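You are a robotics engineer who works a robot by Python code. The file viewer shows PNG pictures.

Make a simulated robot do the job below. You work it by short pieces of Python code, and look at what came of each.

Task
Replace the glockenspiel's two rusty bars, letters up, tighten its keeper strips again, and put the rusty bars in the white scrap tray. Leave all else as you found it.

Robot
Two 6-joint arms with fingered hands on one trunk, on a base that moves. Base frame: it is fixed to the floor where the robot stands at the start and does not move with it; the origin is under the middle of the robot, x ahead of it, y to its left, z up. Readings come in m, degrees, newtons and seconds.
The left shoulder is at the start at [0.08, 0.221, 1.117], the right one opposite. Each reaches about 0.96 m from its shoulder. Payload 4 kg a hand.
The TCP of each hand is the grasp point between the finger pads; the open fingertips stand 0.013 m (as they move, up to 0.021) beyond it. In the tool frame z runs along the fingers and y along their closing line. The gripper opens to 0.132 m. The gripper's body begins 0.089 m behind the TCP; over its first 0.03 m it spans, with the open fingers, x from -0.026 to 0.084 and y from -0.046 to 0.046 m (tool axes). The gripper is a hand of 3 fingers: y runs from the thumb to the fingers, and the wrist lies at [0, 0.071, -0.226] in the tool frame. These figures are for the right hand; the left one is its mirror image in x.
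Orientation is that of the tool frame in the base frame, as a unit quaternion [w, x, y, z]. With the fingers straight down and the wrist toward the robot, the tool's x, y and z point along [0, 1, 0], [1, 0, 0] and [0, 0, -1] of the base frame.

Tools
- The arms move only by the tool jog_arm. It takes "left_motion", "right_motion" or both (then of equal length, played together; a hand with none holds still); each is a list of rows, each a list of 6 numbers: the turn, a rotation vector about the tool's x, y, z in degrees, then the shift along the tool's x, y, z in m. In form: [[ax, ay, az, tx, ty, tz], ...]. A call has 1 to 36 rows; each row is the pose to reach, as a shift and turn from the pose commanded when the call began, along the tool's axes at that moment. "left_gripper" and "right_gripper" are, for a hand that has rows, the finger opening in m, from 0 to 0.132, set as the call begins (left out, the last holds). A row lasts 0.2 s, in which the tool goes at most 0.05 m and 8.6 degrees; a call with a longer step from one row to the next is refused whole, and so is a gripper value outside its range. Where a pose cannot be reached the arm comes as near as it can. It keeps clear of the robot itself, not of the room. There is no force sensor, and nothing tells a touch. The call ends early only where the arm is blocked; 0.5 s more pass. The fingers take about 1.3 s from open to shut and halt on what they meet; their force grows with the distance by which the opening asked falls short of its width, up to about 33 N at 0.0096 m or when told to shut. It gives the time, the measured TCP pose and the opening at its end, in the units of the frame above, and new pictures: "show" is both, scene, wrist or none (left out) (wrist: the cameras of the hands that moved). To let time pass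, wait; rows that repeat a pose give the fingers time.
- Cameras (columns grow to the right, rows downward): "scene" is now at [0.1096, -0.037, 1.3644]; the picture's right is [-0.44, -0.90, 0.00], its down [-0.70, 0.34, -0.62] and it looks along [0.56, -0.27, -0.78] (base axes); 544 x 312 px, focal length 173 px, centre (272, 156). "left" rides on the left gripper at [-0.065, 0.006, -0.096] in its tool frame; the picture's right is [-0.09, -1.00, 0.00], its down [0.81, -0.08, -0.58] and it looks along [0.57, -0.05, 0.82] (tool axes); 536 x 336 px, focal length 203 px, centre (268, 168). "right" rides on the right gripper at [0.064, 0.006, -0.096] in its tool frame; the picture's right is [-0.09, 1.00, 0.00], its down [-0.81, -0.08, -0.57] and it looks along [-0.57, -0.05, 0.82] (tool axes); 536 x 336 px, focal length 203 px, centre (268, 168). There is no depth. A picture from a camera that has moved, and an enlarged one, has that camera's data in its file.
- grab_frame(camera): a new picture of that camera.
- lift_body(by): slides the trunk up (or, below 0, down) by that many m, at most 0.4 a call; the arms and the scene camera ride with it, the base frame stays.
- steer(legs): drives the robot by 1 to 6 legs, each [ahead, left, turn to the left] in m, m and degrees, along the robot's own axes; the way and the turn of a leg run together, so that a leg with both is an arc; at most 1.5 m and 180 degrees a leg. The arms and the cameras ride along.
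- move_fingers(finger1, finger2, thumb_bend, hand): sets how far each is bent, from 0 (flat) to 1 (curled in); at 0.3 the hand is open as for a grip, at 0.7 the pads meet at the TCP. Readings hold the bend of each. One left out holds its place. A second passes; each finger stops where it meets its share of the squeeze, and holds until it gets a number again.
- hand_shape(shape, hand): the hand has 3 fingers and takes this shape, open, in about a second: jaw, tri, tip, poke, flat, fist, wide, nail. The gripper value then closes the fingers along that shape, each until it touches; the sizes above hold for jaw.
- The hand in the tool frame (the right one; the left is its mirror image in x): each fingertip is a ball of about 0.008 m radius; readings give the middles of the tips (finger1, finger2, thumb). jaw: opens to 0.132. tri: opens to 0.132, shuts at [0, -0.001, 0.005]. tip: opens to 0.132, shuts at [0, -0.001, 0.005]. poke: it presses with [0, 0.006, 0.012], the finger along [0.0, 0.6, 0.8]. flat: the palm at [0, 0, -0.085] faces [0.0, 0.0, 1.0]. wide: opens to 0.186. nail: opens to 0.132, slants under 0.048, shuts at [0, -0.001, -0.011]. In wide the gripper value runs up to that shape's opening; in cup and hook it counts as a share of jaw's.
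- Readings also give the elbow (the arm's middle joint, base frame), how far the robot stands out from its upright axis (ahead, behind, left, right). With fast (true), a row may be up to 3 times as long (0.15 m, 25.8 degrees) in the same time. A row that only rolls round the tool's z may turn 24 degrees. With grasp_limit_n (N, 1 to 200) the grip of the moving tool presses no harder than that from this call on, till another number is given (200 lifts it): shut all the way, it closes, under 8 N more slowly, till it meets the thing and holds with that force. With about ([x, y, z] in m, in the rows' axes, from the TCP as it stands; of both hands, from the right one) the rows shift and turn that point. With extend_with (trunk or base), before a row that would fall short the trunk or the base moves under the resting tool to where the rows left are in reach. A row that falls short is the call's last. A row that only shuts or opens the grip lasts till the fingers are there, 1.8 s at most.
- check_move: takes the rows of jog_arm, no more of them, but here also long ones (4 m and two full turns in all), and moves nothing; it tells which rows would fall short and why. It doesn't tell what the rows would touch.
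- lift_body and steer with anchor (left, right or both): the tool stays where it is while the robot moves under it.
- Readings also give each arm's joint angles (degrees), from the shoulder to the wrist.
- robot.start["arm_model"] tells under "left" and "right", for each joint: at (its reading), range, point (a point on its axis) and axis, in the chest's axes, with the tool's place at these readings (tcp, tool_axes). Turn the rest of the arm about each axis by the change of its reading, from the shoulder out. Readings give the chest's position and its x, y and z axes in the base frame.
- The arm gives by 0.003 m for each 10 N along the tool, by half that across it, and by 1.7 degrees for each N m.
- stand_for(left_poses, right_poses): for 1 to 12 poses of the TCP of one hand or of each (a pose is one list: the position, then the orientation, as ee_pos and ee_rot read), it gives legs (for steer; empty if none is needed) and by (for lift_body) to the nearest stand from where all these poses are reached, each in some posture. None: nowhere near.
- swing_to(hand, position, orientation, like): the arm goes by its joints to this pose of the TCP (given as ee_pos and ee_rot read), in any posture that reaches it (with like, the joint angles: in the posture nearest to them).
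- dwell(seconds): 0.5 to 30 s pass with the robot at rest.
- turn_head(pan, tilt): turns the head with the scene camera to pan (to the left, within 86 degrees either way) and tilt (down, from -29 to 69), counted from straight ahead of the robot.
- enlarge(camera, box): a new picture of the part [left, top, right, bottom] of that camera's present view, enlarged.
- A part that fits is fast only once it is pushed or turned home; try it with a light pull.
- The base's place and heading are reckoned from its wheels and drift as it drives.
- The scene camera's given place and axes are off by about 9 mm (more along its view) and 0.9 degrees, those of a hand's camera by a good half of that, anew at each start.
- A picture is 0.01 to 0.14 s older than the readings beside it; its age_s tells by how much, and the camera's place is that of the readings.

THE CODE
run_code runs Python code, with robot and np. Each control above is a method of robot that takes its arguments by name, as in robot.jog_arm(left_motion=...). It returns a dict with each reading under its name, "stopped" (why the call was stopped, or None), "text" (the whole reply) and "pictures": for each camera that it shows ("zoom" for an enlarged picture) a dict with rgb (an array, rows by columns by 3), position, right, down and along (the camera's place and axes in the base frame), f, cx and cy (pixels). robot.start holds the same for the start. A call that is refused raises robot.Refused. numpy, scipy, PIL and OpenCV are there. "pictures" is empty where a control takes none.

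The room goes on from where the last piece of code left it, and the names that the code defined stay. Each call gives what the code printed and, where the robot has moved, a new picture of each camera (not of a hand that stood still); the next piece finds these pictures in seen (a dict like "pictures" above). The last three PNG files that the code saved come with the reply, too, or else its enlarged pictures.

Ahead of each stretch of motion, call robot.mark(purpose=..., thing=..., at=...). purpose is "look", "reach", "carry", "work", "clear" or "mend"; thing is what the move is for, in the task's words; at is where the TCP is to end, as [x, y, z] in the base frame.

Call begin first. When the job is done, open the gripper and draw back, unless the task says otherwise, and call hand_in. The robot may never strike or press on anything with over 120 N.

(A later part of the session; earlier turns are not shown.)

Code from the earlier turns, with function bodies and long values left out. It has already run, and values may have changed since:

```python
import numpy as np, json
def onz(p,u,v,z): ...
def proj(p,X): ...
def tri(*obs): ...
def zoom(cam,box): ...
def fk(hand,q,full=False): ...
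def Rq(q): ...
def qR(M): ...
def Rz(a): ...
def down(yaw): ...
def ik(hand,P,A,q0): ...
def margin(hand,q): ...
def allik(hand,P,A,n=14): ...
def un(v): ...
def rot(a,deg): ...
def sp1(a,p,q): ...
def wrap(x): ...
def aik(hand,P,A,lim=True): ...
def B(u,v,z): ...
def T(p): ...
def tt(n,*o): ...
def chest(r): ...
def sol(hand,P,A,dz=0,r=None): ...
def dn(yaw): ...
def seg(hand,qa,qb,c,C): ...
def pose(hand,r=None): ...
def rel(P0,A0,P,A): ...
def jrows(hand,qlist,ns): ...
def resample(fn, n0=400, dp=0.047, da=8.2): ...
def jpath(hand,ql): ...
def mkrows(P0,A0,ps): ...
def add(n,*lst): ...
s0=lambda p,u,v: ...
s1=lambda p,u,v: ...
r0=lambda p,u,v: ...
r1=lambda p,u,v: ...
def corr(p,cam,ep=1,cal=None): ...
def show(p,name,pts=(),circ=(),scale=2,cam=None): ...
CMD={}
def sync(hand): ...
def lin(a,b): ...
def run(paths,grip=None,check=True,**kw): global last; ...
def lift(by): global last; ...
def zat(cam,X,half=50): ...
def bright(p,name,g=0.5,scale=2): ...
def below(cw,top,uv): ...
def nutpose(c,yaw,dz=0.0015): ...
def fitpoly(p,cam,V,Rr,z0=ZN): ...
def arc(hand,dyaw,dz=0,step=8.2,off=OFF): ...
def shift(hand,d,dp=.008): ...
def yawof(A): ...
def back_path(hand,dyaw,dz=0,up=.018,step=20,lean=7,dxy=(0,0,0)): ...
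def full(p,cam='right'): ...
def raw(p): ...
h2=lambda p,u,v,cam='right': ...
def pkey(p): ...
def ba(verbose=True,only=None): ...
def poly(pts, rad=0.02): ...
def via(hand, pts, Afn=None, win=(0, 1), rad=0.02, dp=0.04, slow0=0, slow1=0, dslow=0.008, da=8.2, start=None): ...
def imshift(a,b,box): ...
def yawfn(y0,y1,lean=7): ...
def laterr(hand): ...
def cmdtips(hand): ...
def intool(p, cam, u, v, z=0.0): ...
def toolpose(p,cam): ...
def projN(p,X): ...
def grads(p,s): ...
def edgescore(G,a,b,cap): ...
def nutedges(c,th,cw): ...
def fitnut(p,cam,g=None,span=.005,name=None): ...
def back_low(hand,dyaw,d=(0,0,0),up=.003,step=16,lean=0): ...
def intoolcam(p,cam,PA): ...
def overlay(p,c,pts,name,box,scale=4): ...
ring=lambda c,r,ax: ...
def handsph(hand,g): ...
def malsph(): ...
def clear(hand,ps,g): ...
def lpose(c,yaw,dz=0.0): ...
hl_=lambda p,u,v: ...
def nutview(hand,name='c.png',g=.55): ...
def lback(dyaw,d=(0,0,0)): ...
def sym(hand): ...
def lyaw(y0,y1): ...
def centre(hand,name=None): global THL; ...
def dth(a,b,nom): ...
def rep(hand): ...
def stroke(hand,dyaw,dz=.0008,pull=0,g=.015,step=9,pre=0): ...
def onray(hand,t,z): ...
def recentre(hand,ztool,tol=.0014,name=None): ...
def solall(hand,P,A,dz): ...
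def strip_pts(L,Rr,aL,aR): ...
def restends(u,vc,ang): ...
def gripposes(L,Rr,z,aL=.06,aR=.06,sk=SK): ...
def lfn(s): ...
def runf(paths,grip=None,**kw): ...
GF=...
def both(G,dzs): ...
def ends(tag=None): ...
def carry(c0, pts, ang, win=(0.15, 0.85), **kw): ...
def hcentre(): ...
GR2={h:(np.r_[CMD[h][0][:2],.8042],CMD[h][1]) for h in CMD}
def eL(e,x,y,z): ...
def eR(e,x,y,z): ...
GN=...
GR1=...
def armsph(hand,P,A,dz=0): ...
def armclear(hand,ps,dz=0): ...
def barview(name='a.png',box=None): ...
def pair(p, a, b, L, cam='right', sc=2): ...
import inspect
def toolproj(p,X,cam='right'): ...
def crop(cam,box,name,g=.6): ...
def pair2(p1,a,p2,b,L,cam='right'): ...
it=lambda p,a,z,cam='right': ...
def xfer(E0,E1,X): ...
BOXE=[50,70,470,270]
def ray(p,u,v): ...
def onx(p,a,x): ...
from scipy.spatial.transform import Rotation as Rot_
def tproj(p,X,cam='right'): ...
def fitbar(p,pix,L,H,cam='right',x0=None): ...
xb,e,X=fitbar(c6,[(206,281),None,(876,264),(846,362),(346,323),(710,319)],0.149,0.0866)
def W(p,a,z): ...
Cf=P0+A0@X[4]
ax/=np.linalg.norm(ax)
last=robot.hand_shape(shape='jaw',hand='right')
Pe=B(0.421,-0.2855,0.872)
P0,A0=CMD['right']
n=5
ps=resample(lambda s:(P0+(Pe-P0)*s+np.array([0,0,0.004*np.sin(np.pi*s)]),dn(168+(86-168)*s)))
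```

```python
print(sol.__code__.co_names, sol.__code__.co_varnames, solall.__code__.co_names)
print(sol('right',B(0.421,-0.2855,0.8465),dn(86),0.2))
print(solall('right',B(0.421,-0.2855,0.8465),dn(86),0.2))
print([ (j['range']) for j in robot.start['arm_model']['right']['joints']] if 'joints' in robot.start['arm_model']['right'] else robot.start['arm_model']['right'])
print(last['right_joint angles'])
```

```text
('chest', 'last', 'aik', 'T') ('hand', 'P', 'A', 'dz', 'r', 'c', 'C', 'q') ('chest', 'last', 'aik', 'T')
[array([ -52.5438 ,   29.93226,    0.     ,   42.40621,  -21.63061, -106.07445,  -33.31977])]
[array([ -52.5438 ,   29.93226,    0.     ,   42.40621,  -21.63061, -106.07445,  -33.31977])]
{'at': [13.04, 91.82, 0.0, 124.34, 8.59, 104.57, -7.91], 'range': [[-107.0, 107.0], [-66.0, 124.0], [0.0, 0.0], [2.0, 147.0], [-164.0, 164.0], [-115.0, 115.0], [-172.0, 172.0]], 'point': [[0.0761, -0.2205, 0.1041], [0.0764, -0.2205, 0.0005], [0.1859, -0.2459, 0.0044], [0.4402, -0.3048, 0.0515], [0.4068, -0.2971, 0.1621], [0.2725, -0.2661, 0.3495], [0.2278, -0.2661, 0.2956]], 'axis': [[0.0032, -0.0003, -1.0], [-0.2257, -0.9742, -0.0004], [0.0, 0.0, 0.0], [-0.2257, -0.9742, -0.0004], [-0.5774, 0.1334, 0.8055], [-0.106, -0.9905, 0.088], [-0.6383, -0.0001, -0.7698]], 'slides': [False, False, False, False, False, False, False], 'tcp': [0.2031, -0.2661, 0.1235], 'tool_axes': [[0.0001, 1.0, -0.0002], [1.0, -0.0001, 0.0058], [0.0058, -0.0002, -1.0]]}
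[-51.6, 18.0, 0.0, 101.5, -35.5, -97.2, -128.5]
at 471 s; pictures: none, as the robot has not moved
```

```python
np.set_printoptions(precision=4,suppress=True)
tests={'E near 86':('right',B(0.421,-0.2855,0.8465),dn(86)),'E near 86 hi':('right',B(0.421,-0.2855,0.89),dn(86)),'E near 125 hi':('right',B(0.44,-0.2855,0.88),dn(125)),
'slot 88':('right',B(0.4656,-0.291,0.8465),dn(88.7)),'slot 88 hi':('right',B(0.4656,-0.291,0.885),dn(88.7)),
'tray':('right',B(0.62,-0.81,0.80),dn(90)),'tray2':('right',B(0.62,-0.80,0.80),dn(70)),'rack':('right',B(0.641,-0.496,0.805),dn(81))}
for nm,G in (('GR1',GR1),('GR2',GR2),('GF',GF),('GN',GN)):
    for hd in ('left','right'): tests[nm+hd]=(hd,)+tuple(G[hd]); 
for k,(hd,P,A) in tests.items():
    out=[]
    for dz in (0,0.05,0.1,0.15,0.2,0.27):
        s=sol(hd,P,A,dz)
        out.append('   --    ' if not len(s) else '%4.0f/%4.0f'%(s[0][3],s[0][5]))
    print('%-14s'%k,T(P).round(3),'%5.0f'%yawof(A),' | '.join(out))
```

```text
E near 86      [ 0.421 -0.286  0.846]    86    --     |    --     |    --     |    --     |   42/-106 |    --    
E near 86 hi   [ 0.421 -0.286  0.89 ]    86    --     |    --     |    --     |    --     |    --     |   29/ -98
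E near 125 hi  [ 0.44  -0.286  0.88 ]   125    --     |    --     |   80/-110 |   72/-104 |   62/ -97 |   39/ -84
slot 88        [ 0.466 -0.291  0.846]    89    --     |    --     |    --     |   50/-111 |   29/ -98 |    --    
slot 88 hi     [ 0.466 -0.291  0.885]    89    --     |    --     |    --     |    --     |   46/-109 |    --    
tray           [ 0.62 -0.81  0.8 ]    90   78/ -92 |   70/ -86 |   60/ -79 |   45/ -71 |    --     |    --    
tray2          [ 0.62 -0.8   0.8 ]    70   72/-104 |   63/ -97 |   52/ -90 |   33/ -80 |    --     |    --    
rack           [ 0.641 -0.496  0.805]    81   60/-113 |   50/-106 |   34/ -96 |    --     |    --     |    --    
GR1left        [ 0.762 -0.29   0.804]  -171   57/ -57 |   46/ -48 |   27/ -35 |    --     |    --     |    --    
GR1right       [ 0.764 -0.6    0.804]   172   59/ -56 |   48/ -47 |   30/ -34 |    --     |    --     |    --    
GR2left        [ 0.815 -0.289  0.804]  -171   29/ -44 |    --     |    --     |    --     |    --     |    --    
GR2right       [ 0.815 -0.601  0.804]   172   33/ -45 |    --     |    --     |    --     |    --     |    --    
GFleft         [ 0.511 -0.261  0.846]  -176  120/ -80 |  114/ -71 |  107/ -63 |   98/ -55 |   89/ -47 |   73/ -35
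GFright        [ 0.487 -0.572  0.846]   167  123/ -82 |  116/ -74 |  109/ -66 |  101/ -58 |   92/ -50 |   76/ -39
GNleft         [ 0.419 -0.258  0.846]  -169  133/ -81 |  126/ -73 |  118/ -64 |  110/ -57 |  101/ -49 |   86/ -39
GNright        [ 0.43  -0.569  0.846]   174  131/ -81 |  125/ -72 |  117/ -63 |  109/ -55 |   99/ -48 |   84/ -37
at 471 s; pictures: none, as the robot has not moved
```

```python
tests={'E near':('right',B(0.421,-0.2855,0.8465),dn(-94.5)),'E near hi':('right',B(0.421,-0.2855,0.89),dn(-94.5)),
'slot':('right',B(0.4656,-0.291,0.8465),dn(-91.3)),'slot hi':('right',B(0.4656,-0.291,0.885),dn(-91.3)),
'tray':('right',B(0.62,-0.81,0.80),dn(-90)),'tray hi':('right',B(0.62,-0.81,0.87),dn(-90)),'tray2':('right',B(0.62,-0.80,0.80),dn(-110)),'rack':('right',B(0.641,-0.496,0.805),dn(-99)),'rackhi':('right',B(0.641,-0.496,0.88),dn(-99)),
'y-150':('right',B(0.44,-0.2855,0.885),dn(-150)),'y-170':('right',B(0.44,-0.2855,0.885),dn(-170)),'y0':('right',B(0.44,-0.2855,0.885),dn(0)),
'L near':('left',B(0.421,-0.2855,0.8465),dn(-94.5)),'L slot':('left',B(0.4656,-0.291,0.8465),dn(-91.3)),'L rack':('left',B(0.641,-0.496,0.805),dn(-99)),'L rack81':('left',B(0.641,-0.496,0.805),dn(81)),'L slot88':('left',B(0.4656,-0.291,0.8465),dn(88.7))}
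for k,(hd,P,A) in tests.items():
    out=[]
    for dz in (0,0.05,0.1,0.15,0.2,0.27):
        s=sol(hd,P,A,dz)
        out.append('      --      ' if not len(s) else '%4.0f/%4.0f/%4.0f'%(s[0][3],s[0][5],s[0][6]))
    print('%-10s'%k,T(P).round(3),'%5.0f'%yawof(A),' | '.join(out))
```

```text
E near     [ 0.421 -0.286  0.846]   -94  107/ -86/ 142 |  101/ -78/ 138 |   94/ -71/ 134 |   85/ -64/ 130 |   75/ -56/ 124 |   57/ -45/ 114
E near hi  [ 0.421 -0.286  0.89 ]   -94  111/ -92/ 145 |  106/ -85/ 141 |  100/ -77/ 137 |   93/ -70/ 133 |   84/ -63/ 129 |   69/ -52/ 121
slot       [ 0.466 -0.291  0.846]   -91  100/ -87/ 135 |   94/ -81/ 131 |   87/ -74/ 126 |   78/ -66/ 121 |   67/ -59/ 116 |   46/ -47/ 103
slot hi    [ 0.466 -0.291  0.885]   -91  104/ -93/ 138 |   99/ -86/ 134 |   93/ -79/ 130 |   85/ -72/ 125 |   76/ -65/ 120 |   59/ -54/ 111
tray       [ 0.62 -0.81  0.8 ]   -90   65/-111/  75 |   56/-105/  69 |   42/ -96/  63 |       --       |       --       |       --      
tray hi    [ 0.62 -0.81  0.87]   -90       --       |   68/-114/  77 |   60/-107/  72 |   49/-100/  66 |   29/ -89/  58 |       --      
tray2      [ 0.62 -0.8   0.8 ]  -110   74/-101/  93 |   65/ -95/  88 |   54/ -87/  82 |   38/ -78/  74 |       --       |       --      
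rack       [ 0.641 -0.496  0.805]   -99   77/ -89/ 111 |   69/ -83/ 106 |   59/ -76/ 100 |   45/ -67/  92 |       --       |       --      
rackhi     [ 0.641 -0.496  0.88 ]   -99   86/ -98/ 118 |   81/ -92/ 113 |   74/ -86/ 108 |   65/ -79/ 103 |   53/ -72/  96 |   15/ -54/  77
y-150      [ 0.44  -0.286  0.885]  -150  111/ -84/-164 |  106/ -76/-163 |   99/ -68/-161 |   92/ -60/-159 |   83/ -52/-156 |   68/ -40/-151
y-170      [ 0.44  -0.286  0.885]  -170  108/ -90/-146 |  103/ -83/-142 |   97/ -75/-139 |   90/ -68/-135 |   81/ -61/-130 |   65/ -50/-122
y0         [ 0.44  -0.286  0.885]     0       --       |       --       |       --       |       --       |   52/-111/  43 |       --      
L near     [ 0.421 -0.286  0.846]   -94       --       |       --       |  106/-113/ -80 |   98/-107/ -75 |   88/-100/ -69 |   72/ -90/ -62
L slot     [ 0.466 -0.291  0.846]   -91       --       |       --       |   98/-113/ -79 |   90/-107/ -73 |   80/-100/ -68 |   63/ -89/ -60
L rack     [ 0.641 -0.496  0.805]   -99   35/-102/ -66 |       --       |       --       |       --       |       --       |       --      
L rack81   [ 0.641 -0.496  0.805]    81   58/ -85/ 104 |   48/ -78/  98 |   30/ -68/  89 |       --       |       --       |       --      
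L slot88   [ 0.466 -0.291  0.846]    89  117/-110/ 111 |  111/-104/ 105 |  103/ -97/  99 |   95/ -91/  94 |   86/ -84/  88 |   69/ -75/  80
at 471 s; pictures: none, as the robot has not moved
```

```python
c8=barview('c8.png',[130,60,410,230])
```

```text
at 471 s; pictures: c8.png
```

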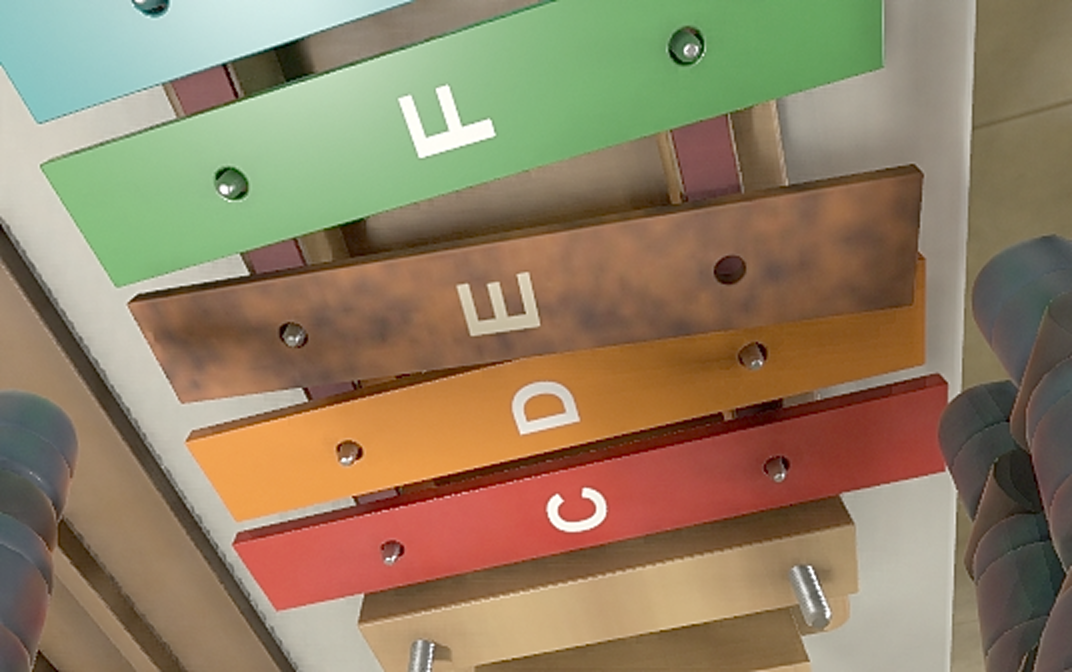

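```python
xb,e,X=fitbar(c8,[(128,304),(183,403),(924,172),(912,304),(293,335),(730,269)],0.149,0.0866,x0=np.array([0,0,.04,-5,0,-7.])); print(xb,e)
P0,A0=CMD['right']
XW=[T(P0+A0@x) for x in X]; print(XW)
def Wc(p,a,z,hand='right'):
    P0,A0=CMD[hand]; o=P0+A0@it(p,a,0.0,hand); d=A0@(it(p,a,0.1,hand)-it(p,a,0.0,hand)); return T(o+d*(z-o[2])/d[2])
print('pins',[Wc(c8,a,0.8367) for a in [(226,188),(690,49),(289,341),(346,459),(756,364)]])
d=XW[5]-XW[4]; print('heading',np.degrees(np.arctan2(d[1],d[0])),'tilt',np.degrees(np.arcsin(d[2]/0.0866)))
def leaned(yaw,lam,az):
    a=B(np.cos(np.radians(az+90)),np.sin(np.radians(az+90)),0)-B(0,0,0)
    return Rot_.from_rotvec(-a*np.radians(lam)).as_matrix()@dn(yaw)
print(leaned(0,20,0)[:,2])
def rollpath(P0,Pe,y0,y1,bulge,lam,az,c=0.5,pw=0.8,n=22):
    ps=[]
    for i in range(1,n+1):
        s=i/n; s=0.5*(s+ (3*s*s-2*s**3))
        w=np.sin(np.pi*s**(np.log(.5)/np.log(c)))
        w=max(w,0)
        ps.append((P0+(Pe-P0)*s+bulge*w,leaned(y0+(y1-y0)*s,lam*w**pw,az)))
    return ps
Pe=B(0.409,-0.2835,0.873)
ps=rollpath(P0,Pe,168,-95.5,B(0,-0.05,0.02)-B(0,0,0),26,40,c=0.45,pw=1.3)
for P,A in ps:
    s=sol('right',P,A,0); print(T(P).round(3),round(yawof(A)),s[0].round(0) if len(s) else None)
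print(clear('right',ps,0.08),armclear('right',ps))
```

```text
[-0.0001 -0.0026  0.0424 -5.7452  1.5628 -6.974 ] 1.2997451194371479
[array([ 0.5392, -0.309 ,  0.8306]), array([ 0.5413, -0.2846,  0.8301]), array([ 0.3916, -0.2958,  0.8458]), array([ 0.3937, -0.2714,  0.8452]), array([ 0.5094, -0.294 ,  0.8335]), array([ 0.4236, -0.2864,  0.8423])]
pins [array([ 0.5057, -0.3251,  0.8367]), array([ 0.4233, -0.3232,  0.8367]), array([ 0.5091, -0.2943,  0.8367]), array([ 0.5106, -0.2641,  0.8367]), array([ 0.4211, -0.2617,  0.8367])]
heading 174.91856927960842 tilt 5.825672333510657
[ 0.3368  0.0594 -0.9397]
[ 0.462 -0.296  0.883] 161 [ -51.   17.    0.  103.  -38.  -99. -123.]
[ 0.461 -0.302  0.885] 153 [ -52.   16.    0.  104.  -41. -102. -116.]
[ 0.459 -0.309  0.887] 143 [ -52.   15.    0.  105.  -43. -106. -107.]
[ 0.457 -0.315  0.89 ] 133 [ -52.   15.    0.  107.  -45. -110.  -98.]
[ 0.454 -0.321  0.892] 121 None
[ 0.451 -0.327  0.894] 109 None
[ 0.449 -0.331  0.895] 96 None
[ 0.446 -0.334  0.897] 83 None
[ 0.443 -0.336  0.897] 68 None
[ 0.44  -0.337  0.897] 52 None
[ 0.436 -0.336  0.896] 36 None
[ 0.433 -0.334  0.895] 20 None
[ 0.43  -0.33   0.894] 4 None
[ 0.427 -0.326  0.891] -10 None
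[ 0.424 -0.32   0.889] -23 None
[ 0.421 -0.314  0.886] -36 None
[ 0.419 -0.308  0.884] -48 [ -37.   11.    0.  111.   44. -110.  101.]
[ 0.416 -0.302  0.881] -60 [ -38.   11.    0.  111.   41. -104.  112.]
[ 0.414 -0.297  0.879] -71 [-39.  11.   0. 111.  38. -99. 122.]
[ 0.412 -0.292  0.877] -80 [-41.  10.   0. 111.  34. -95. 131.]
[ 0.41  -0.287  0.875] -89 [-42.  10.   0. 111.  29. -91. 139.]
[ 0.409 -0.284  0.873] -95 [-43.  10.   0. 111.  25. -89. 146.]
[0.1059 0.1147 0.1143 0.1146 0.1165 0.1207 0.1258 0.1296 0.1334 0.1405 0.1493 0.1381 0.1256 0.1166 0.1121 0.112  0.1152 0.1081 0.0932 0.0816 0.0734 0.0682] [0.1081 0.1125 0.1178 0.1239 0.1309 0.1389 0.1479 0.1576 0.1676 0.1774 0.1862 0.1936 0.1989 0.2019 0.2025 0.2006 0.1966 0.191  0.1843 0.1773 0.1708 0.1657]
at 471 s; pictures: none, as the robot has not moved
```

```python
for pos in [(0.44,-0.33,0.89),(0.50,-0.33,0.885),(0.55,-0.33,0.885)]:
  print(pos)
  for y in (130,100,70,40,10,-20,-50):
    out=[]
    for lam in (0,15,30,45):
        s=sol('right',B(*pos),leaned(y,lam,35),0); out.append('    --   ' if not len(s) else '%4.0f/%4.0f'%(s[0][3],s[0][5]))
    print(y,' | '.join(out))
```

```text
(0.44, -0.33, 0.89)
130     --    |  112/-111 |  119/ -99 |  121/ -87
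100     --    |     --    |     --    |  121/-104
70     --    |     --    |     --    |     --   
40     --    |     --    |     --    |     --   
10     --    |     --    |     --    |  123/-113
-20     --    |     --    |  118/-115 |  124/ -99
-50     --    |  114/-108 |  122/ -95 |  125/ -80
(0.5, -0.33, 0.885)
130   93/-114 |  105/-105 |  112/ -94 |  115/ -80
100     --    |     --    |  108/-112 |  114/ -98
70     --    |     --    |     --    |  114/-111
40     --    |     --    |     --    |     --   
10     --    |     --    |     --    |  115/-112
-20     --    |     --    |  109/-114 |  115/-100
-50     --    |  104/-108 |  112/ -96 |  116/ -82
(0.55, -0.33, 0.885)
130   85/-109 |   97/-101 |  106/ -89 |  109/ -76
100     --    |     --    |  101/-108 |  108/ -95
70     --    |     --    |     --    |  107/-108
40     --    |     --    |     --    |  107/-114
10     --    |     --    |     --    |  107/-111
-20     --    |     --    |  100/-114 |  107/-100
-50   81/-115 |   95/-107 |  104/ -97 |  109/ -84
at 471 s; pictures: none, as the robot has not moved
```

```python
tests={'near':(B(0.420,-0.286,0.8465),dn(85)),'near hi':(B(0.420,-0.286,0.87),dn(85)),'near hi2':(B(0.43,-0.29,0.88),dn(100)),
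'slot':(B(0.4656,-0.291,0.8465),dn(88.7)),'slot hi':(B(0.4656,-0.291,0.872),dn(88.7)),
'tray90':(B(0.62,-0.80,0.80),dn(90)),'tray hi':(B(0.62,-0.80,0.86),dn(90)),'mid':(B(0.53,-0.5,0.885),dn(90)),'rack':(B(0.641,-0.496,0.805),dn(81)),'rackhi':(B(0.641,-0.496,0.86),dn(81)),'rack-slot':(B(0.55,-0.39,0.88),dn(86))}
dzs=(0.1,0.12,0.14,0.16,0.18,0.2,0.22); print(dzs)
for k,(P,A) in tests.items():
    out=[]
    for dz in dzs:
        s=sol('right',P,A,dz)
        out.append('   --    ' if not len(s) else '%4.0f/%4.0f'%(s[0][3],s[0][5]))
    print('%-10s'%k,' | '.join(out))
```

```text
(0.1, 0.12, 0.14, 0.16, 0.18, 0.2, 0.22)
near          --     |    --     |    --     |    --     |   49/-111 |   43/-106 |   33/-101
near hi       --     |    --     |    --     |    --     |    --     |   51/-112 |   44/-107
near hi2      --     |    --     |    --     |    --     |   61/-112 |   56/-108 |   51/-105
slot          --     |    --     |   52/-113 |   47/-109 |   39/-104 |   29/ -98 |    --    
slot hi       --     |    --     |    --     |   54/-114 |   48/-110 |   41/-106 |   32/-100
tray90       60/ -80 |   55/ -77 |   49/ -73 |   42/ -70 |   33/ -65 |    --     |    --    
tray hi      72/ -88 |   69/ -85 |   65/ -83 |   60/ -80 |   55/ -77 |   49/ -73 |   42/ -70
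mid           --     |   85/-114 |   82/-112 |   79/-109 |   75/-107 |   71/-104 |   66/-101
rack         34/ -96 |   21/ -89 |    --     |    --     |    --     |    --     |    --    
rackhi       52/-107 |   46/-103 |   40/-100 |   32/ -95 |    --     |    --     |    --    
rack-slot     --     |    --     |   60/-113 |   56/-110 |   51/-107 |   45/-103 |   37/ -98
at 471 s; pictures: none, as the robot has not moved
```

```python
dirb=(XW[5]-XW[4]); dirb/=np.linalg.norm(dirb)
g=XW[4]+dirb*0.0895; print(g)
robot.mark(purpose='mend',thing='rusty E bar',at=B(g[0],g[1],0.8465).round(4).tolist())
last=robot.lift_body(by=0.2,anchor='both'); print(last['stopped'],last['chest position'],last['right_joint angles'])
rep('right'); rep('left')
P0,A0=CMD['right']; Pe=B(g[0],g[1],0.866)
ps=resample(lambda s:(P0+(Pe-P0)*s+np.array([0,0,0.003*np.sin(np.pi*s)]),dn(168+(84.9-168)*s)))
print(len(ps),clear('right',ps,0.1).min(),armclear('right',ps,0).min())
run({'right':ps},{'right':0.035},grasp_limit_n=200)
print(last['right_bend'],last['right_fingertips'],last['right_grip_width'],last['right_shape'],last['chest position'],last['right_joint angles'])
BOXW=[110,20,430,300]
c9=barview('c9.png',BOXW)
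```

```text
[ 0.4207 -0.2861  0.8426]
None [0.0959, -0.4069, 1.5143] [-51.5, 14.2, 0.0, 73.1, -37.5, -71.1, -109.4]
r [ 0.464  -0.2884  0.8801] yaw 168 err [ 0.1  1.3 -0.2] g 0.1318 
l [ 0.5609 -0.0294  1.0817] yaw -149 err [0.9 0.6 1.7] g 0.0269 
11 0.05083688420397717 0.047787993710063814
r [ 0.422  -0.2851  0.8661] yaw 85 err [1.3 1.  0.1] g 0.035 
[0.59, 0.6, 0.59] [[0.012, 0.0256, 0.0052], [-0.0119, 0.0247, 0.0053], [0.0, -0.0269, 0.0032]] 0.035 jaw [0.0962, -0.4065, 1.5142] [-52.7, 27.9, 0.0, 50.0, -21.8, -111.9, -34.3]
at 477 s; pictures: scene, right, c9.png
```

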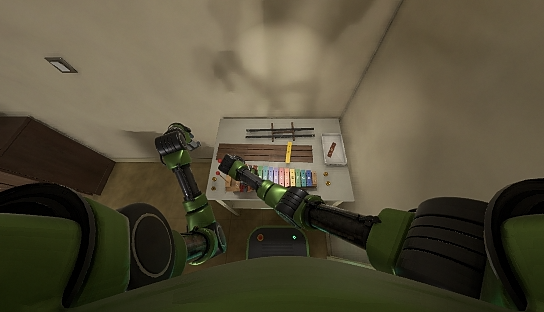

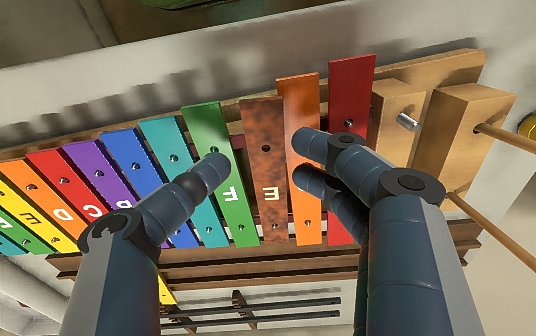

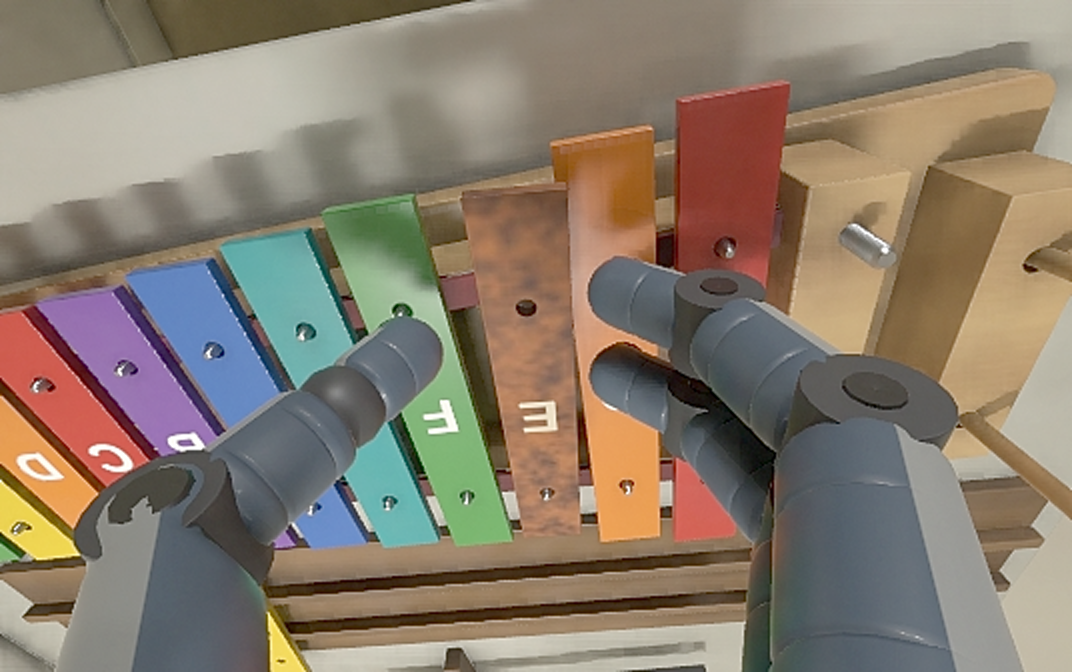

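```python
xb,e,X=fitbar(c9,[(525,537),(581,533),(462,198),(567,190),(546,493),(526,307)],0.149,0.0866,x0=np.array([-0.045,0,.027,0,0,-90.])); print(xb,e); print(X)
P0,A0=CMD['right']; print([T(P0+A0@x) for x in X])
print([it(c9,a,0.866-0.8367) for a in [(402,315),(466,501),(628,492),(730,254)]])
print([Wc(c9,a,0.8367) for a in [(402,315),(466,501),(628,492),(730,254)]])
```

```text
[ -0.0424   0.0017   0.0278  -4.4739   4.1836 -89.7946] 1.4402094953964024
[[-0.1165 -0.0107  0.035 ]
 [-0.1166  0.0138  0.0349]
 [ 0.0318 -0.0104  0.0206]
 [ 0.0317  0.0141  0.0206]
 [-0.0855  0.0016  0.0319]
 [ 0.0007  0.0018  0.0236]]
[array([ 0.5358, -0.3072,  0.831 ]), array([ 0.538 , -0.2828,  0.8311]), array([ 0.3881, -0.2937,  0.8454]), array([ 0.3903, -0.2693,  0.8454]), array([ 0.506 , -0.2921,  0.8341]), array([ 0.4201, -0.2843,  0.8424])]
[array([-0.002 , -0.0346,  0.0293]), array([-0.0844, -0.0296,  0.0293]), array([-0.0848,  0.032 ,  0.0293]), array([0.0085, 0.057 , 0.0293])]
[array([ 0.4196, -0.3207,  0.8367]), array([ 0.5021, -0.3232,  0.8367]), array([ 0.508 , -0.2618,  0.8367]), array([ 0.4172, -0.2286,  0.8367])]
at 477 s; pictures: none, as the robot has not moved
```

```python
P0,A0=CMD['right']
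P1=P0+A0@np.array([0.003,0.0018,0.0]); P1[2]=0.8466
ps=[]
for s,sz in [(0.7,0.35),(1,0.7),(1,0.92),(1,1)]:
    P=P0+(P1-P0)*s; P[2]=P0[2]+(P1[2]-P0[2])*sz
    ps.append((P,A0))
run({'right':ps},{'right':0.031})
c10=barview('c10.png',BOXW)
print(last['right_bend'],last['right_fingertips'],last['right_grip_width'])
```

```text
r [ 0.4179 -0.2829  0.8465] yaw 85 err [ 0.1  1.2 -0.1] g 0.0313 
[0.61, 0.61, 0.6] [[0.0115, 0.0226, 0.0051], [-0.012, 0.0233, 0.0049], [-0.0003, -0.024, 0.0041]] 0.0313
at 478 s; pictures: scene, right, c10.png
```

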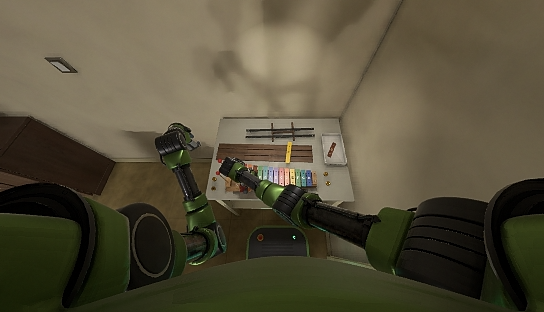

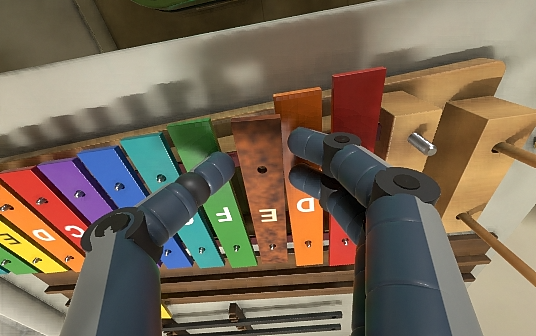

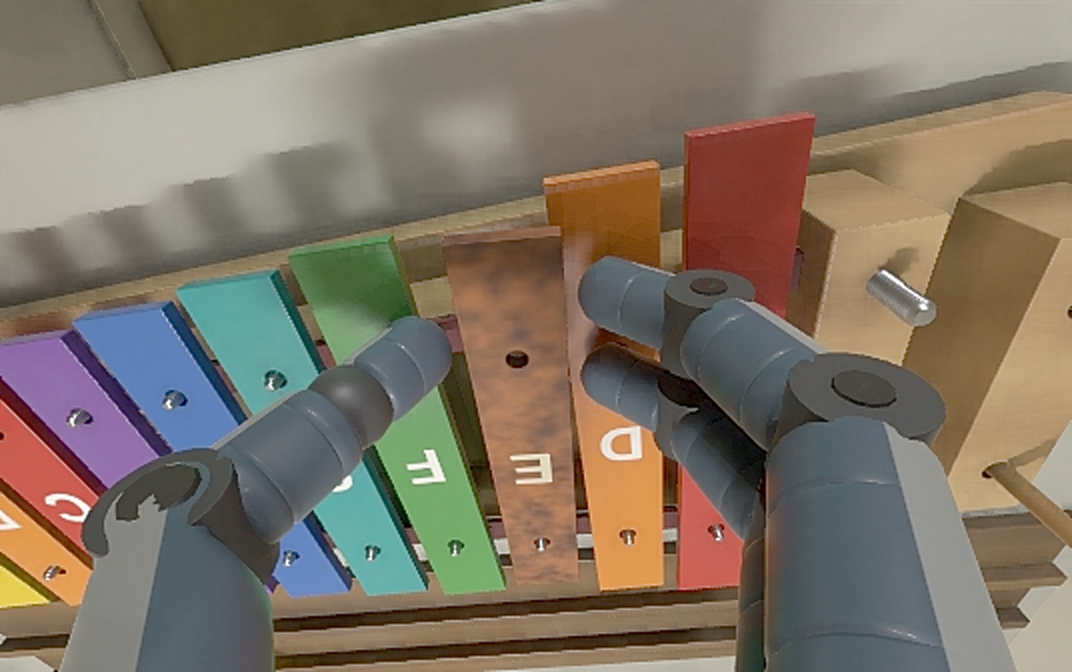

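```python
P0,A0=CMD['right']
run({'right':[(P0,A0)]*2},{'right':0.015})
print(last['right_bend'],last['right_fingertips'],last['right_grip_width'])
c11=barview('c11.png',BOXW)
robot.mark(purpose='carry',thing='rusty E bar',at=B(0.62,-0.80,0.80).round(4).tolist())
run({'right':[(P0+[0,0,d],A0) for d in (0.003,0.008,0.013,0.018)]})
print(last['right_bend'],last['right_fingertips'],last['right_grip_width'])
c12=barview('c12.png',BOXW)
```

```text
r [ 0.4181 -0.2811  0.8474] yaw 85 err [0.3 3.  0.8] g 0.0204 
[0.68, 0.68, 0.64] [[0.0123, 0.0127, 0.0029], [-0.0116, 0.013, 0.0031], [-0.0001, -0.0149, 0.0018]] 0.0204
r [ 0.419  -0.2841  0.8638] yaw 85 err [ 1.2 -0.  -0.8] g 0.0184 
[0.68, 0.68, 0.65] [[0.0116, 0.0129, 0.0038], [-0.0125, 0.013, 0.0033], [-0.0001, -0.0149, 0.0018]] 0.0184
at 482 s; pictures: scene, right, c11.png, c12.png
```

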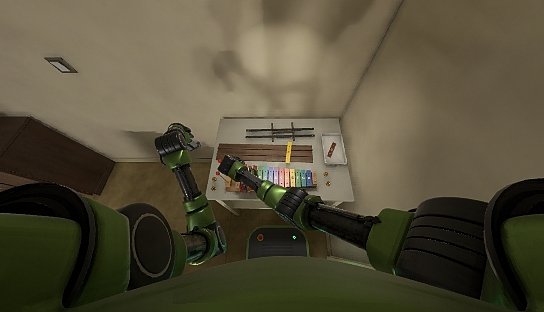

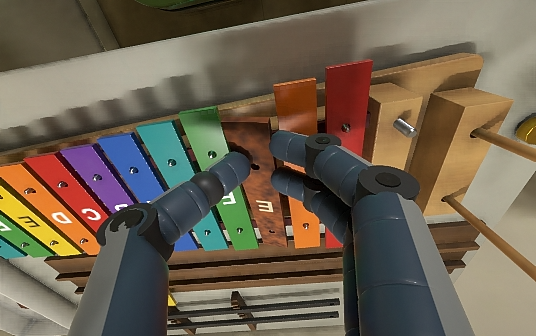

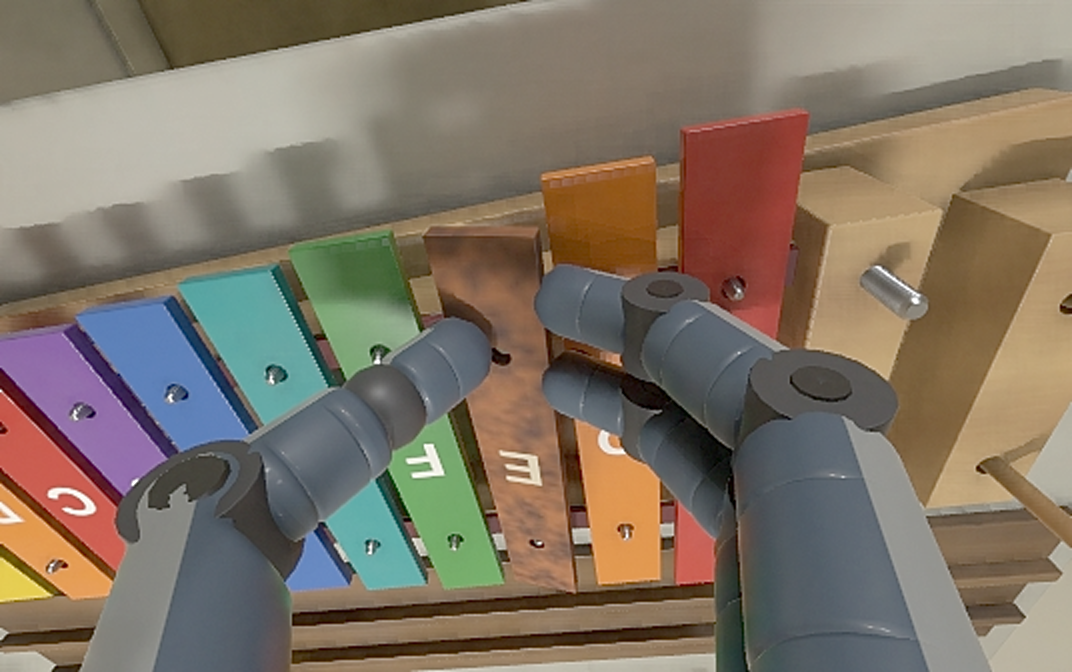

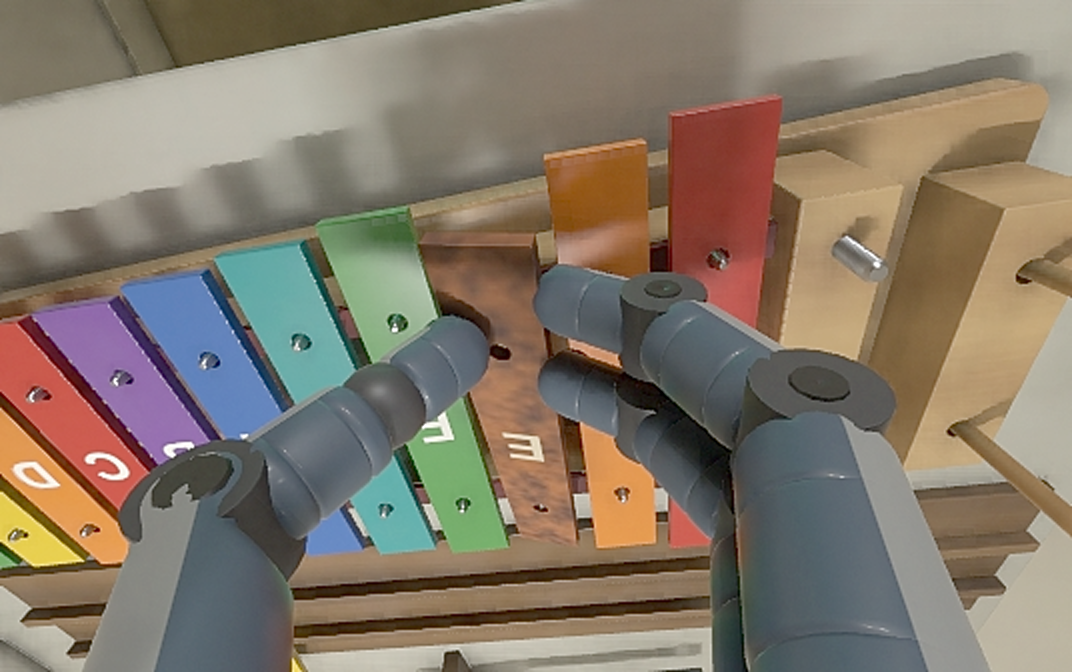

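```python
z1=crop('right',[205,105,325,255],'z1.png'); z2=crop('right',[235,205,315,255],'z2.png')
p=crop('left',[0,90,200,240],'l.png',.7)
```

```text
at 482 s; pictures: z1.png, z2.png, l.png
```

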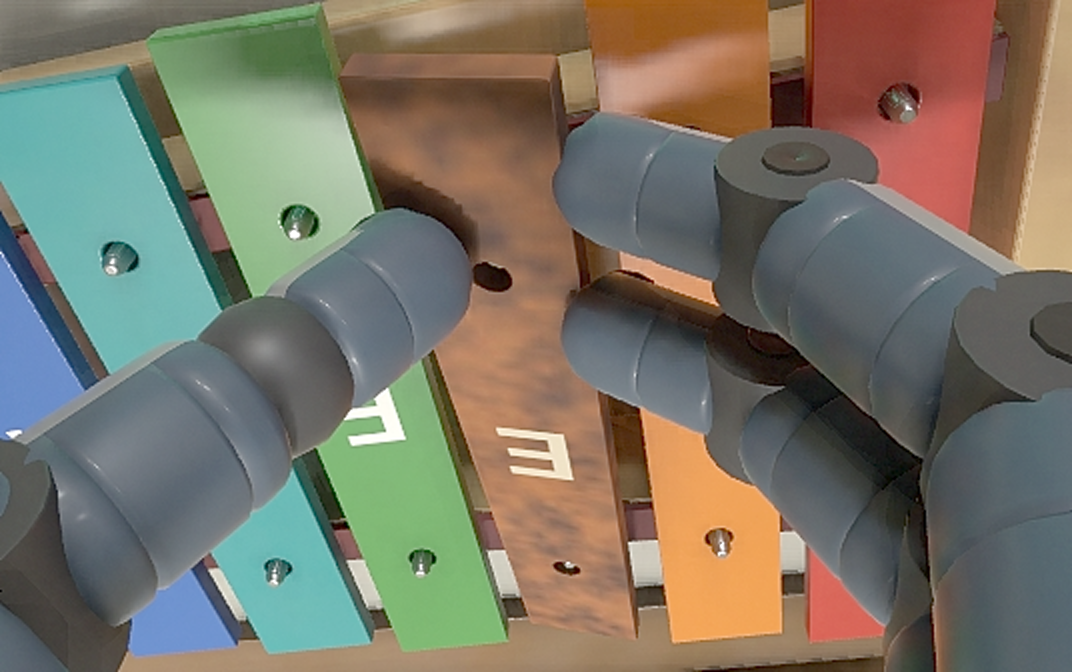

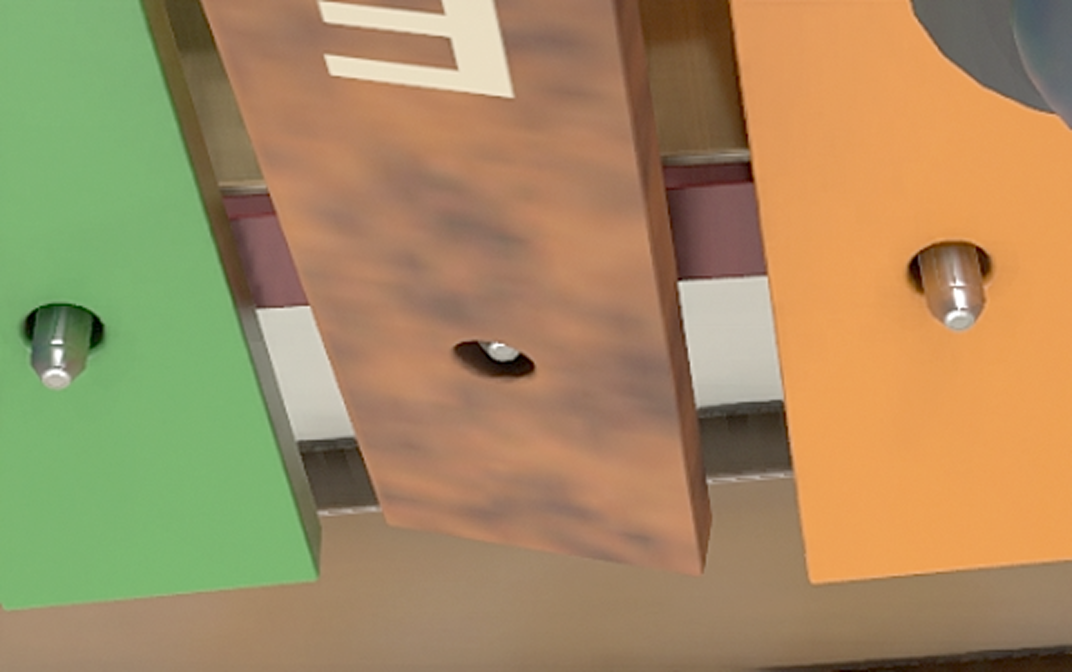

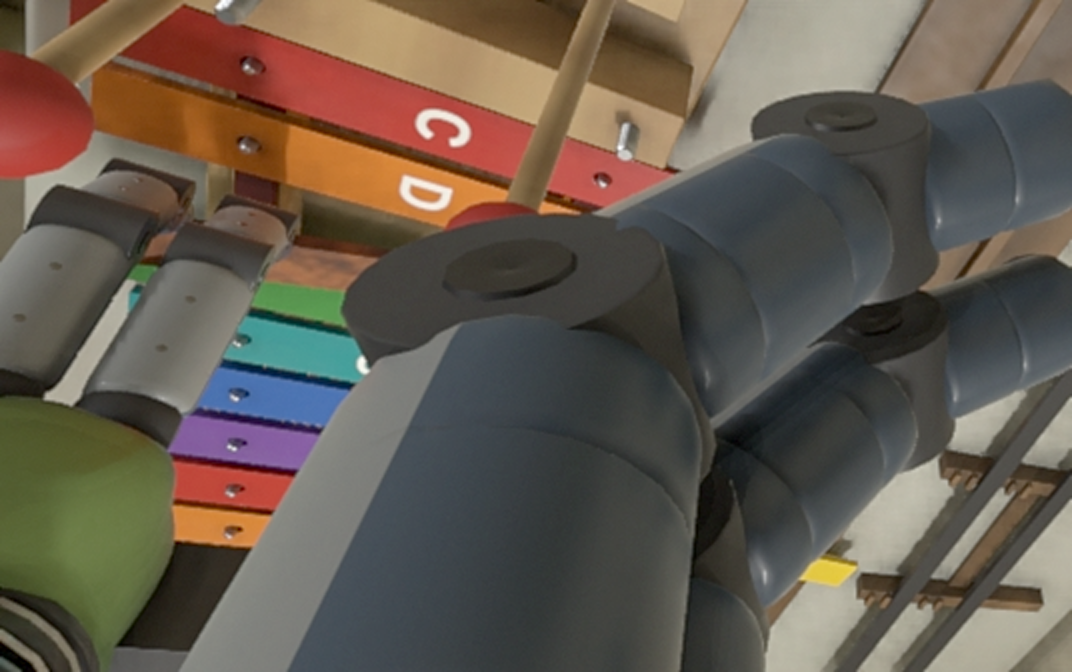

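```python
P0,A0=CMD['right']
xb,e,X=fitbar(z1,[(530,626),(633,639),(340,78),(548,81),(567,568),(492,276)],0.149,0.0866,x0=np.array([-0.045,0,.017,0,0,-90.])); print(xb,e); print(X); print([T(P0+A0@x) for x in X])
xb2,e,X2=fitbar(c11,[(517,587),(575,592),(424,237),(535,239),(537,543),(500,357)],0.149,0.0866,x0=np.array([-0.045,0,.01,0,0,-90.])); print(xb2,e); print(X2)
for Xx in (X,X2):
    print('roll',np.degrees(np.arcsin((Xx[2]-Xx[3])[2]/0.0245)),'pitch',np.degrees(np.arcsin((Xx[4]-Xx[5])[2]/0.0866)))
```

```text
[ -0.046   -0.0034   0.0179 -19.5356  -0.725  -90.3631] 1.8441697179305265
[[-0.1188 -0.0121  0.0357]
 [-0.1189  0.0117  0.0303]
 [ 0.0269 -0.0185  0.0055]
 [ 0.0268  0.0054 -0.    ]
 [-0.0884 -0.0015  0.0266]
 [-0.0037 -0.0052  0.0091]]
[array([ 0.5351, -0.3067,  0.8289]), array([ 0.5374, -0.283 ,  0.8343]), array([ 0.3894, -0.3001,  0.8591]), array([ 0.3916, -0.2763,  0.8646]), array([ 0.5057, -0.2935,  0.838 ]), array([ 0.421 , -0.2896,  0.8555])]
[ -0.0464  -0.004    0.0093 -12.3616  -6.5665 -90.5605] 3.01243618106912
[[-0.1209 -0.0142  0.0165]
 [-0.1206  0.0097  0.0114]
 [ 0.0278 -0.0177  0.0072]
 [ 0.028   0.0063  0.0021]
 [-0.0896 -0.003   0.012 ]
 [-0.0032 -0.005   0.0066]]
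roll 12.89704746123826 pitch 11.719207305680385
roll 12.049173406996973 pitch 3.554841441075576
at 482 s; pictures: none, as the robot has not moved
```

```python
z1=crop('right',[215,120,305,205],'z1.png',.5)
p=crop('left',[200,95,340,185],'l.png',.6)
p=crop('left',[0,105,75,165],'l2.png',.6)
```

```text
at 482 s; pictures: z1.png, l.png, l2.png
```

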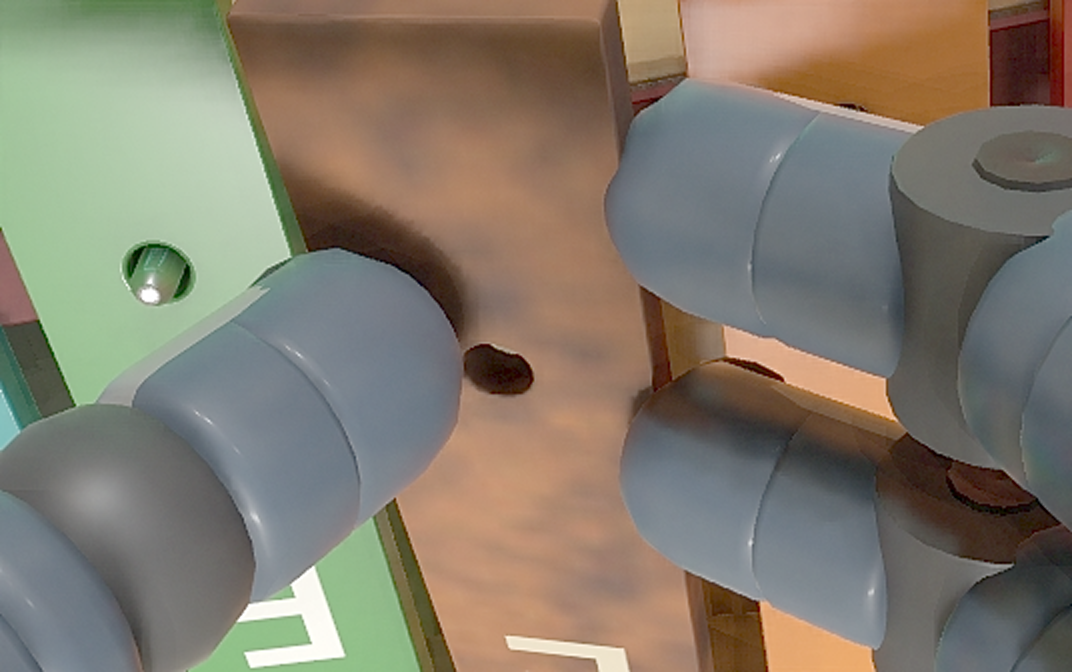

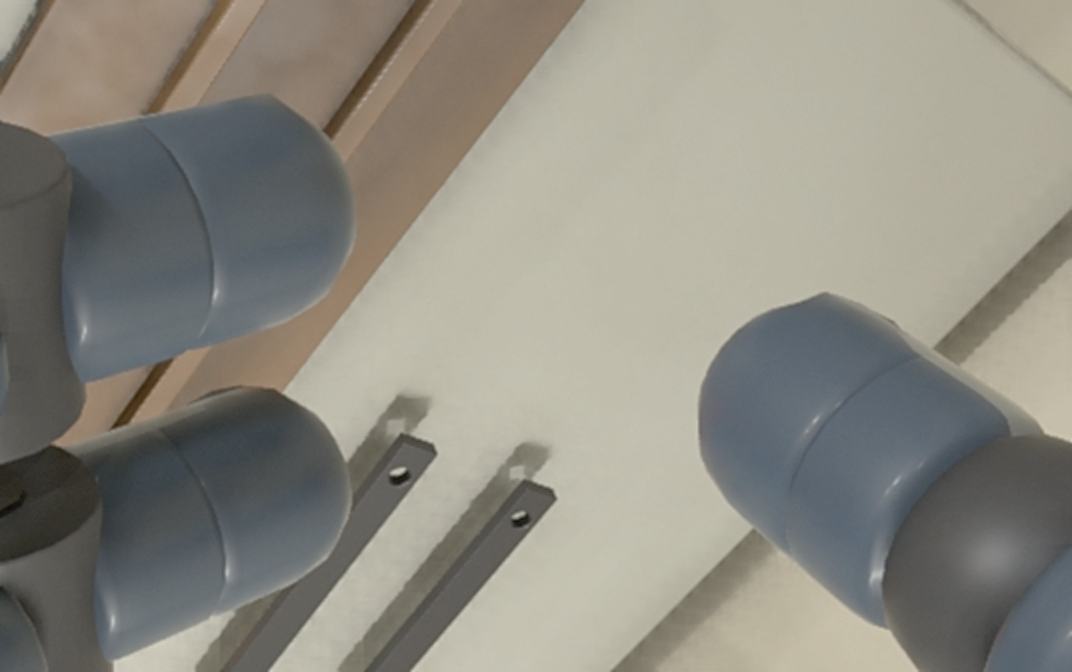

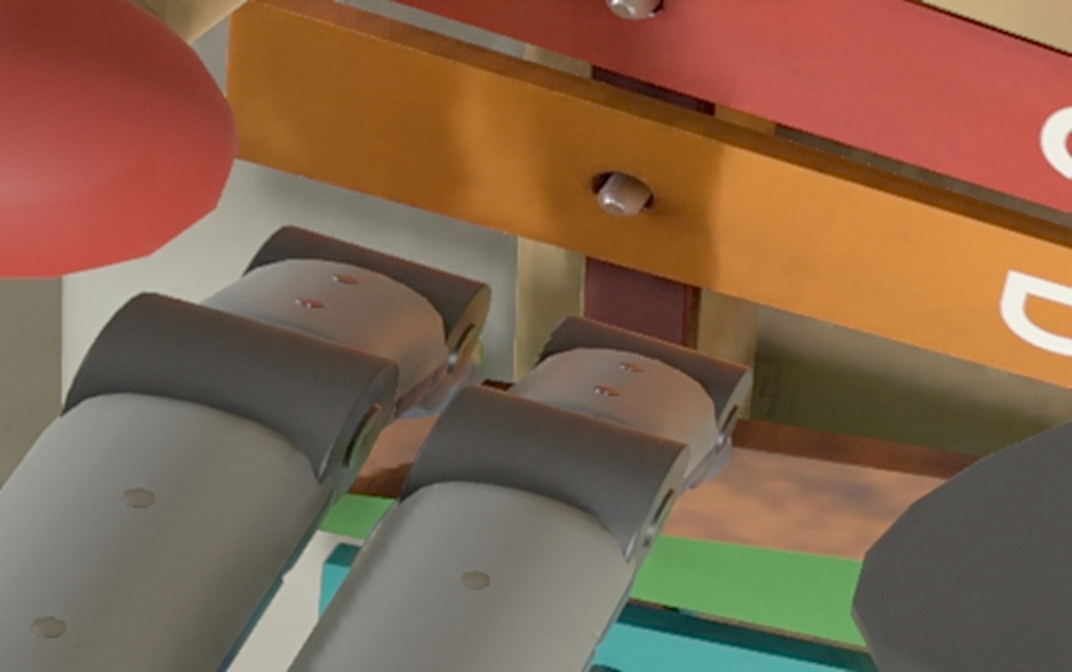

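```python
print('thumb',onx(z1,(358,358),0.0),'f1',onx(z1,(715,195),0.012),'f2',onx(z1,(718,468),-0.012))
print('thumb DIP',onx(z1,(112,530),0.0),'f1 DIP',onx(z1,(1035,157),0.0225))
for a in [(230,16),(601,20),(499,369),(380,512),(688,590),(652,380)]:
    print(a,[it(z1,a,z) for z in (0.0,0.005,0.01)])
```

```text
thumb [ 0.     -0.0149  0.006 ] f1 [0.012  0.0121 0.0045] f2 [-0.012   0.0112  0.0051]
thumb DIP [ 0.     -0.0288 -0.0124] f1 DIP [ 0.0225  0.029  -0.0137]
(230, 16) [array([ 0.0293, -0.0169,  0.    ]), array([ 0.0274, -0.0183,  0.005 ]), array([ 0.0255, -0.0197,  0.01  ])]
(601, 20) [array([0.027 , 0.0056, 0.    ]), array([0.025 , 0.0054, 0.005 ]), array([0.023 , 0.0052, 0.01  ])]
(499, 369) [array([ 0.0021, -0.0038,  0.    ]), array([-0.0013, -0.0045,  0.005 ]), array([-0.0046, -0.0051,  0.01  ])]
(380, 512) [array([-0.0099, -0.0142,  0.    ]), array([-0.0139, -0.0155,  0.005 ]), array([-0.0179, -0.0167,  0.01  ])]
(688, 590) [array([-0.0197,  0.0082,  0.    ]), array([-0.0242,  0.0082,  0.005 ]), array([-0.0287,  0.0081,  0.01  ])]
(652, 380) [array([0.0002, 0.0068, 0.    ]), array([-0.0033,  0.0067,  0.005 ]), array([-0.0067,  0.0066,  0.01  ])]
at 482 s; pictures: none, as the robot has not moved
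```

```python
P0,A0=CMD['right']
P1=P0+A0@np.array([0,0.0055,0]); P1[2]=0.8503
robot.mark(purpose='mend',thing='rusty E bar',at=P1.round(4).tolist())
ps=[]
for s,sz in [(0.6,0.25),(1,0.6),(1,0.88),(1,1)]:
    P=P0+(P1-P0)*s; P[2]=P0[2]+(P1[2]-P0[2])*sz
    ps.append((P,A0))
run({'right':ps})
c13=barview('c13.png',BOXW)
print(last['right_bend'],last['right_fingertips'],last['right_grip_width'])
```

```text
r [ 0.418  -0.2745  0.8545] yaw 85 err [-0.4  4.1  4.2] g 0.0134 
[0.66, 0.66, 0.66] [[0.0116, 0.0151, 0.0051], [-0.0111, 0.0145, 0.0046], [-0.0002, -0.0114, 0.0033]] 0.0134
at 483 s; pictures: scene, right, c13.png
```

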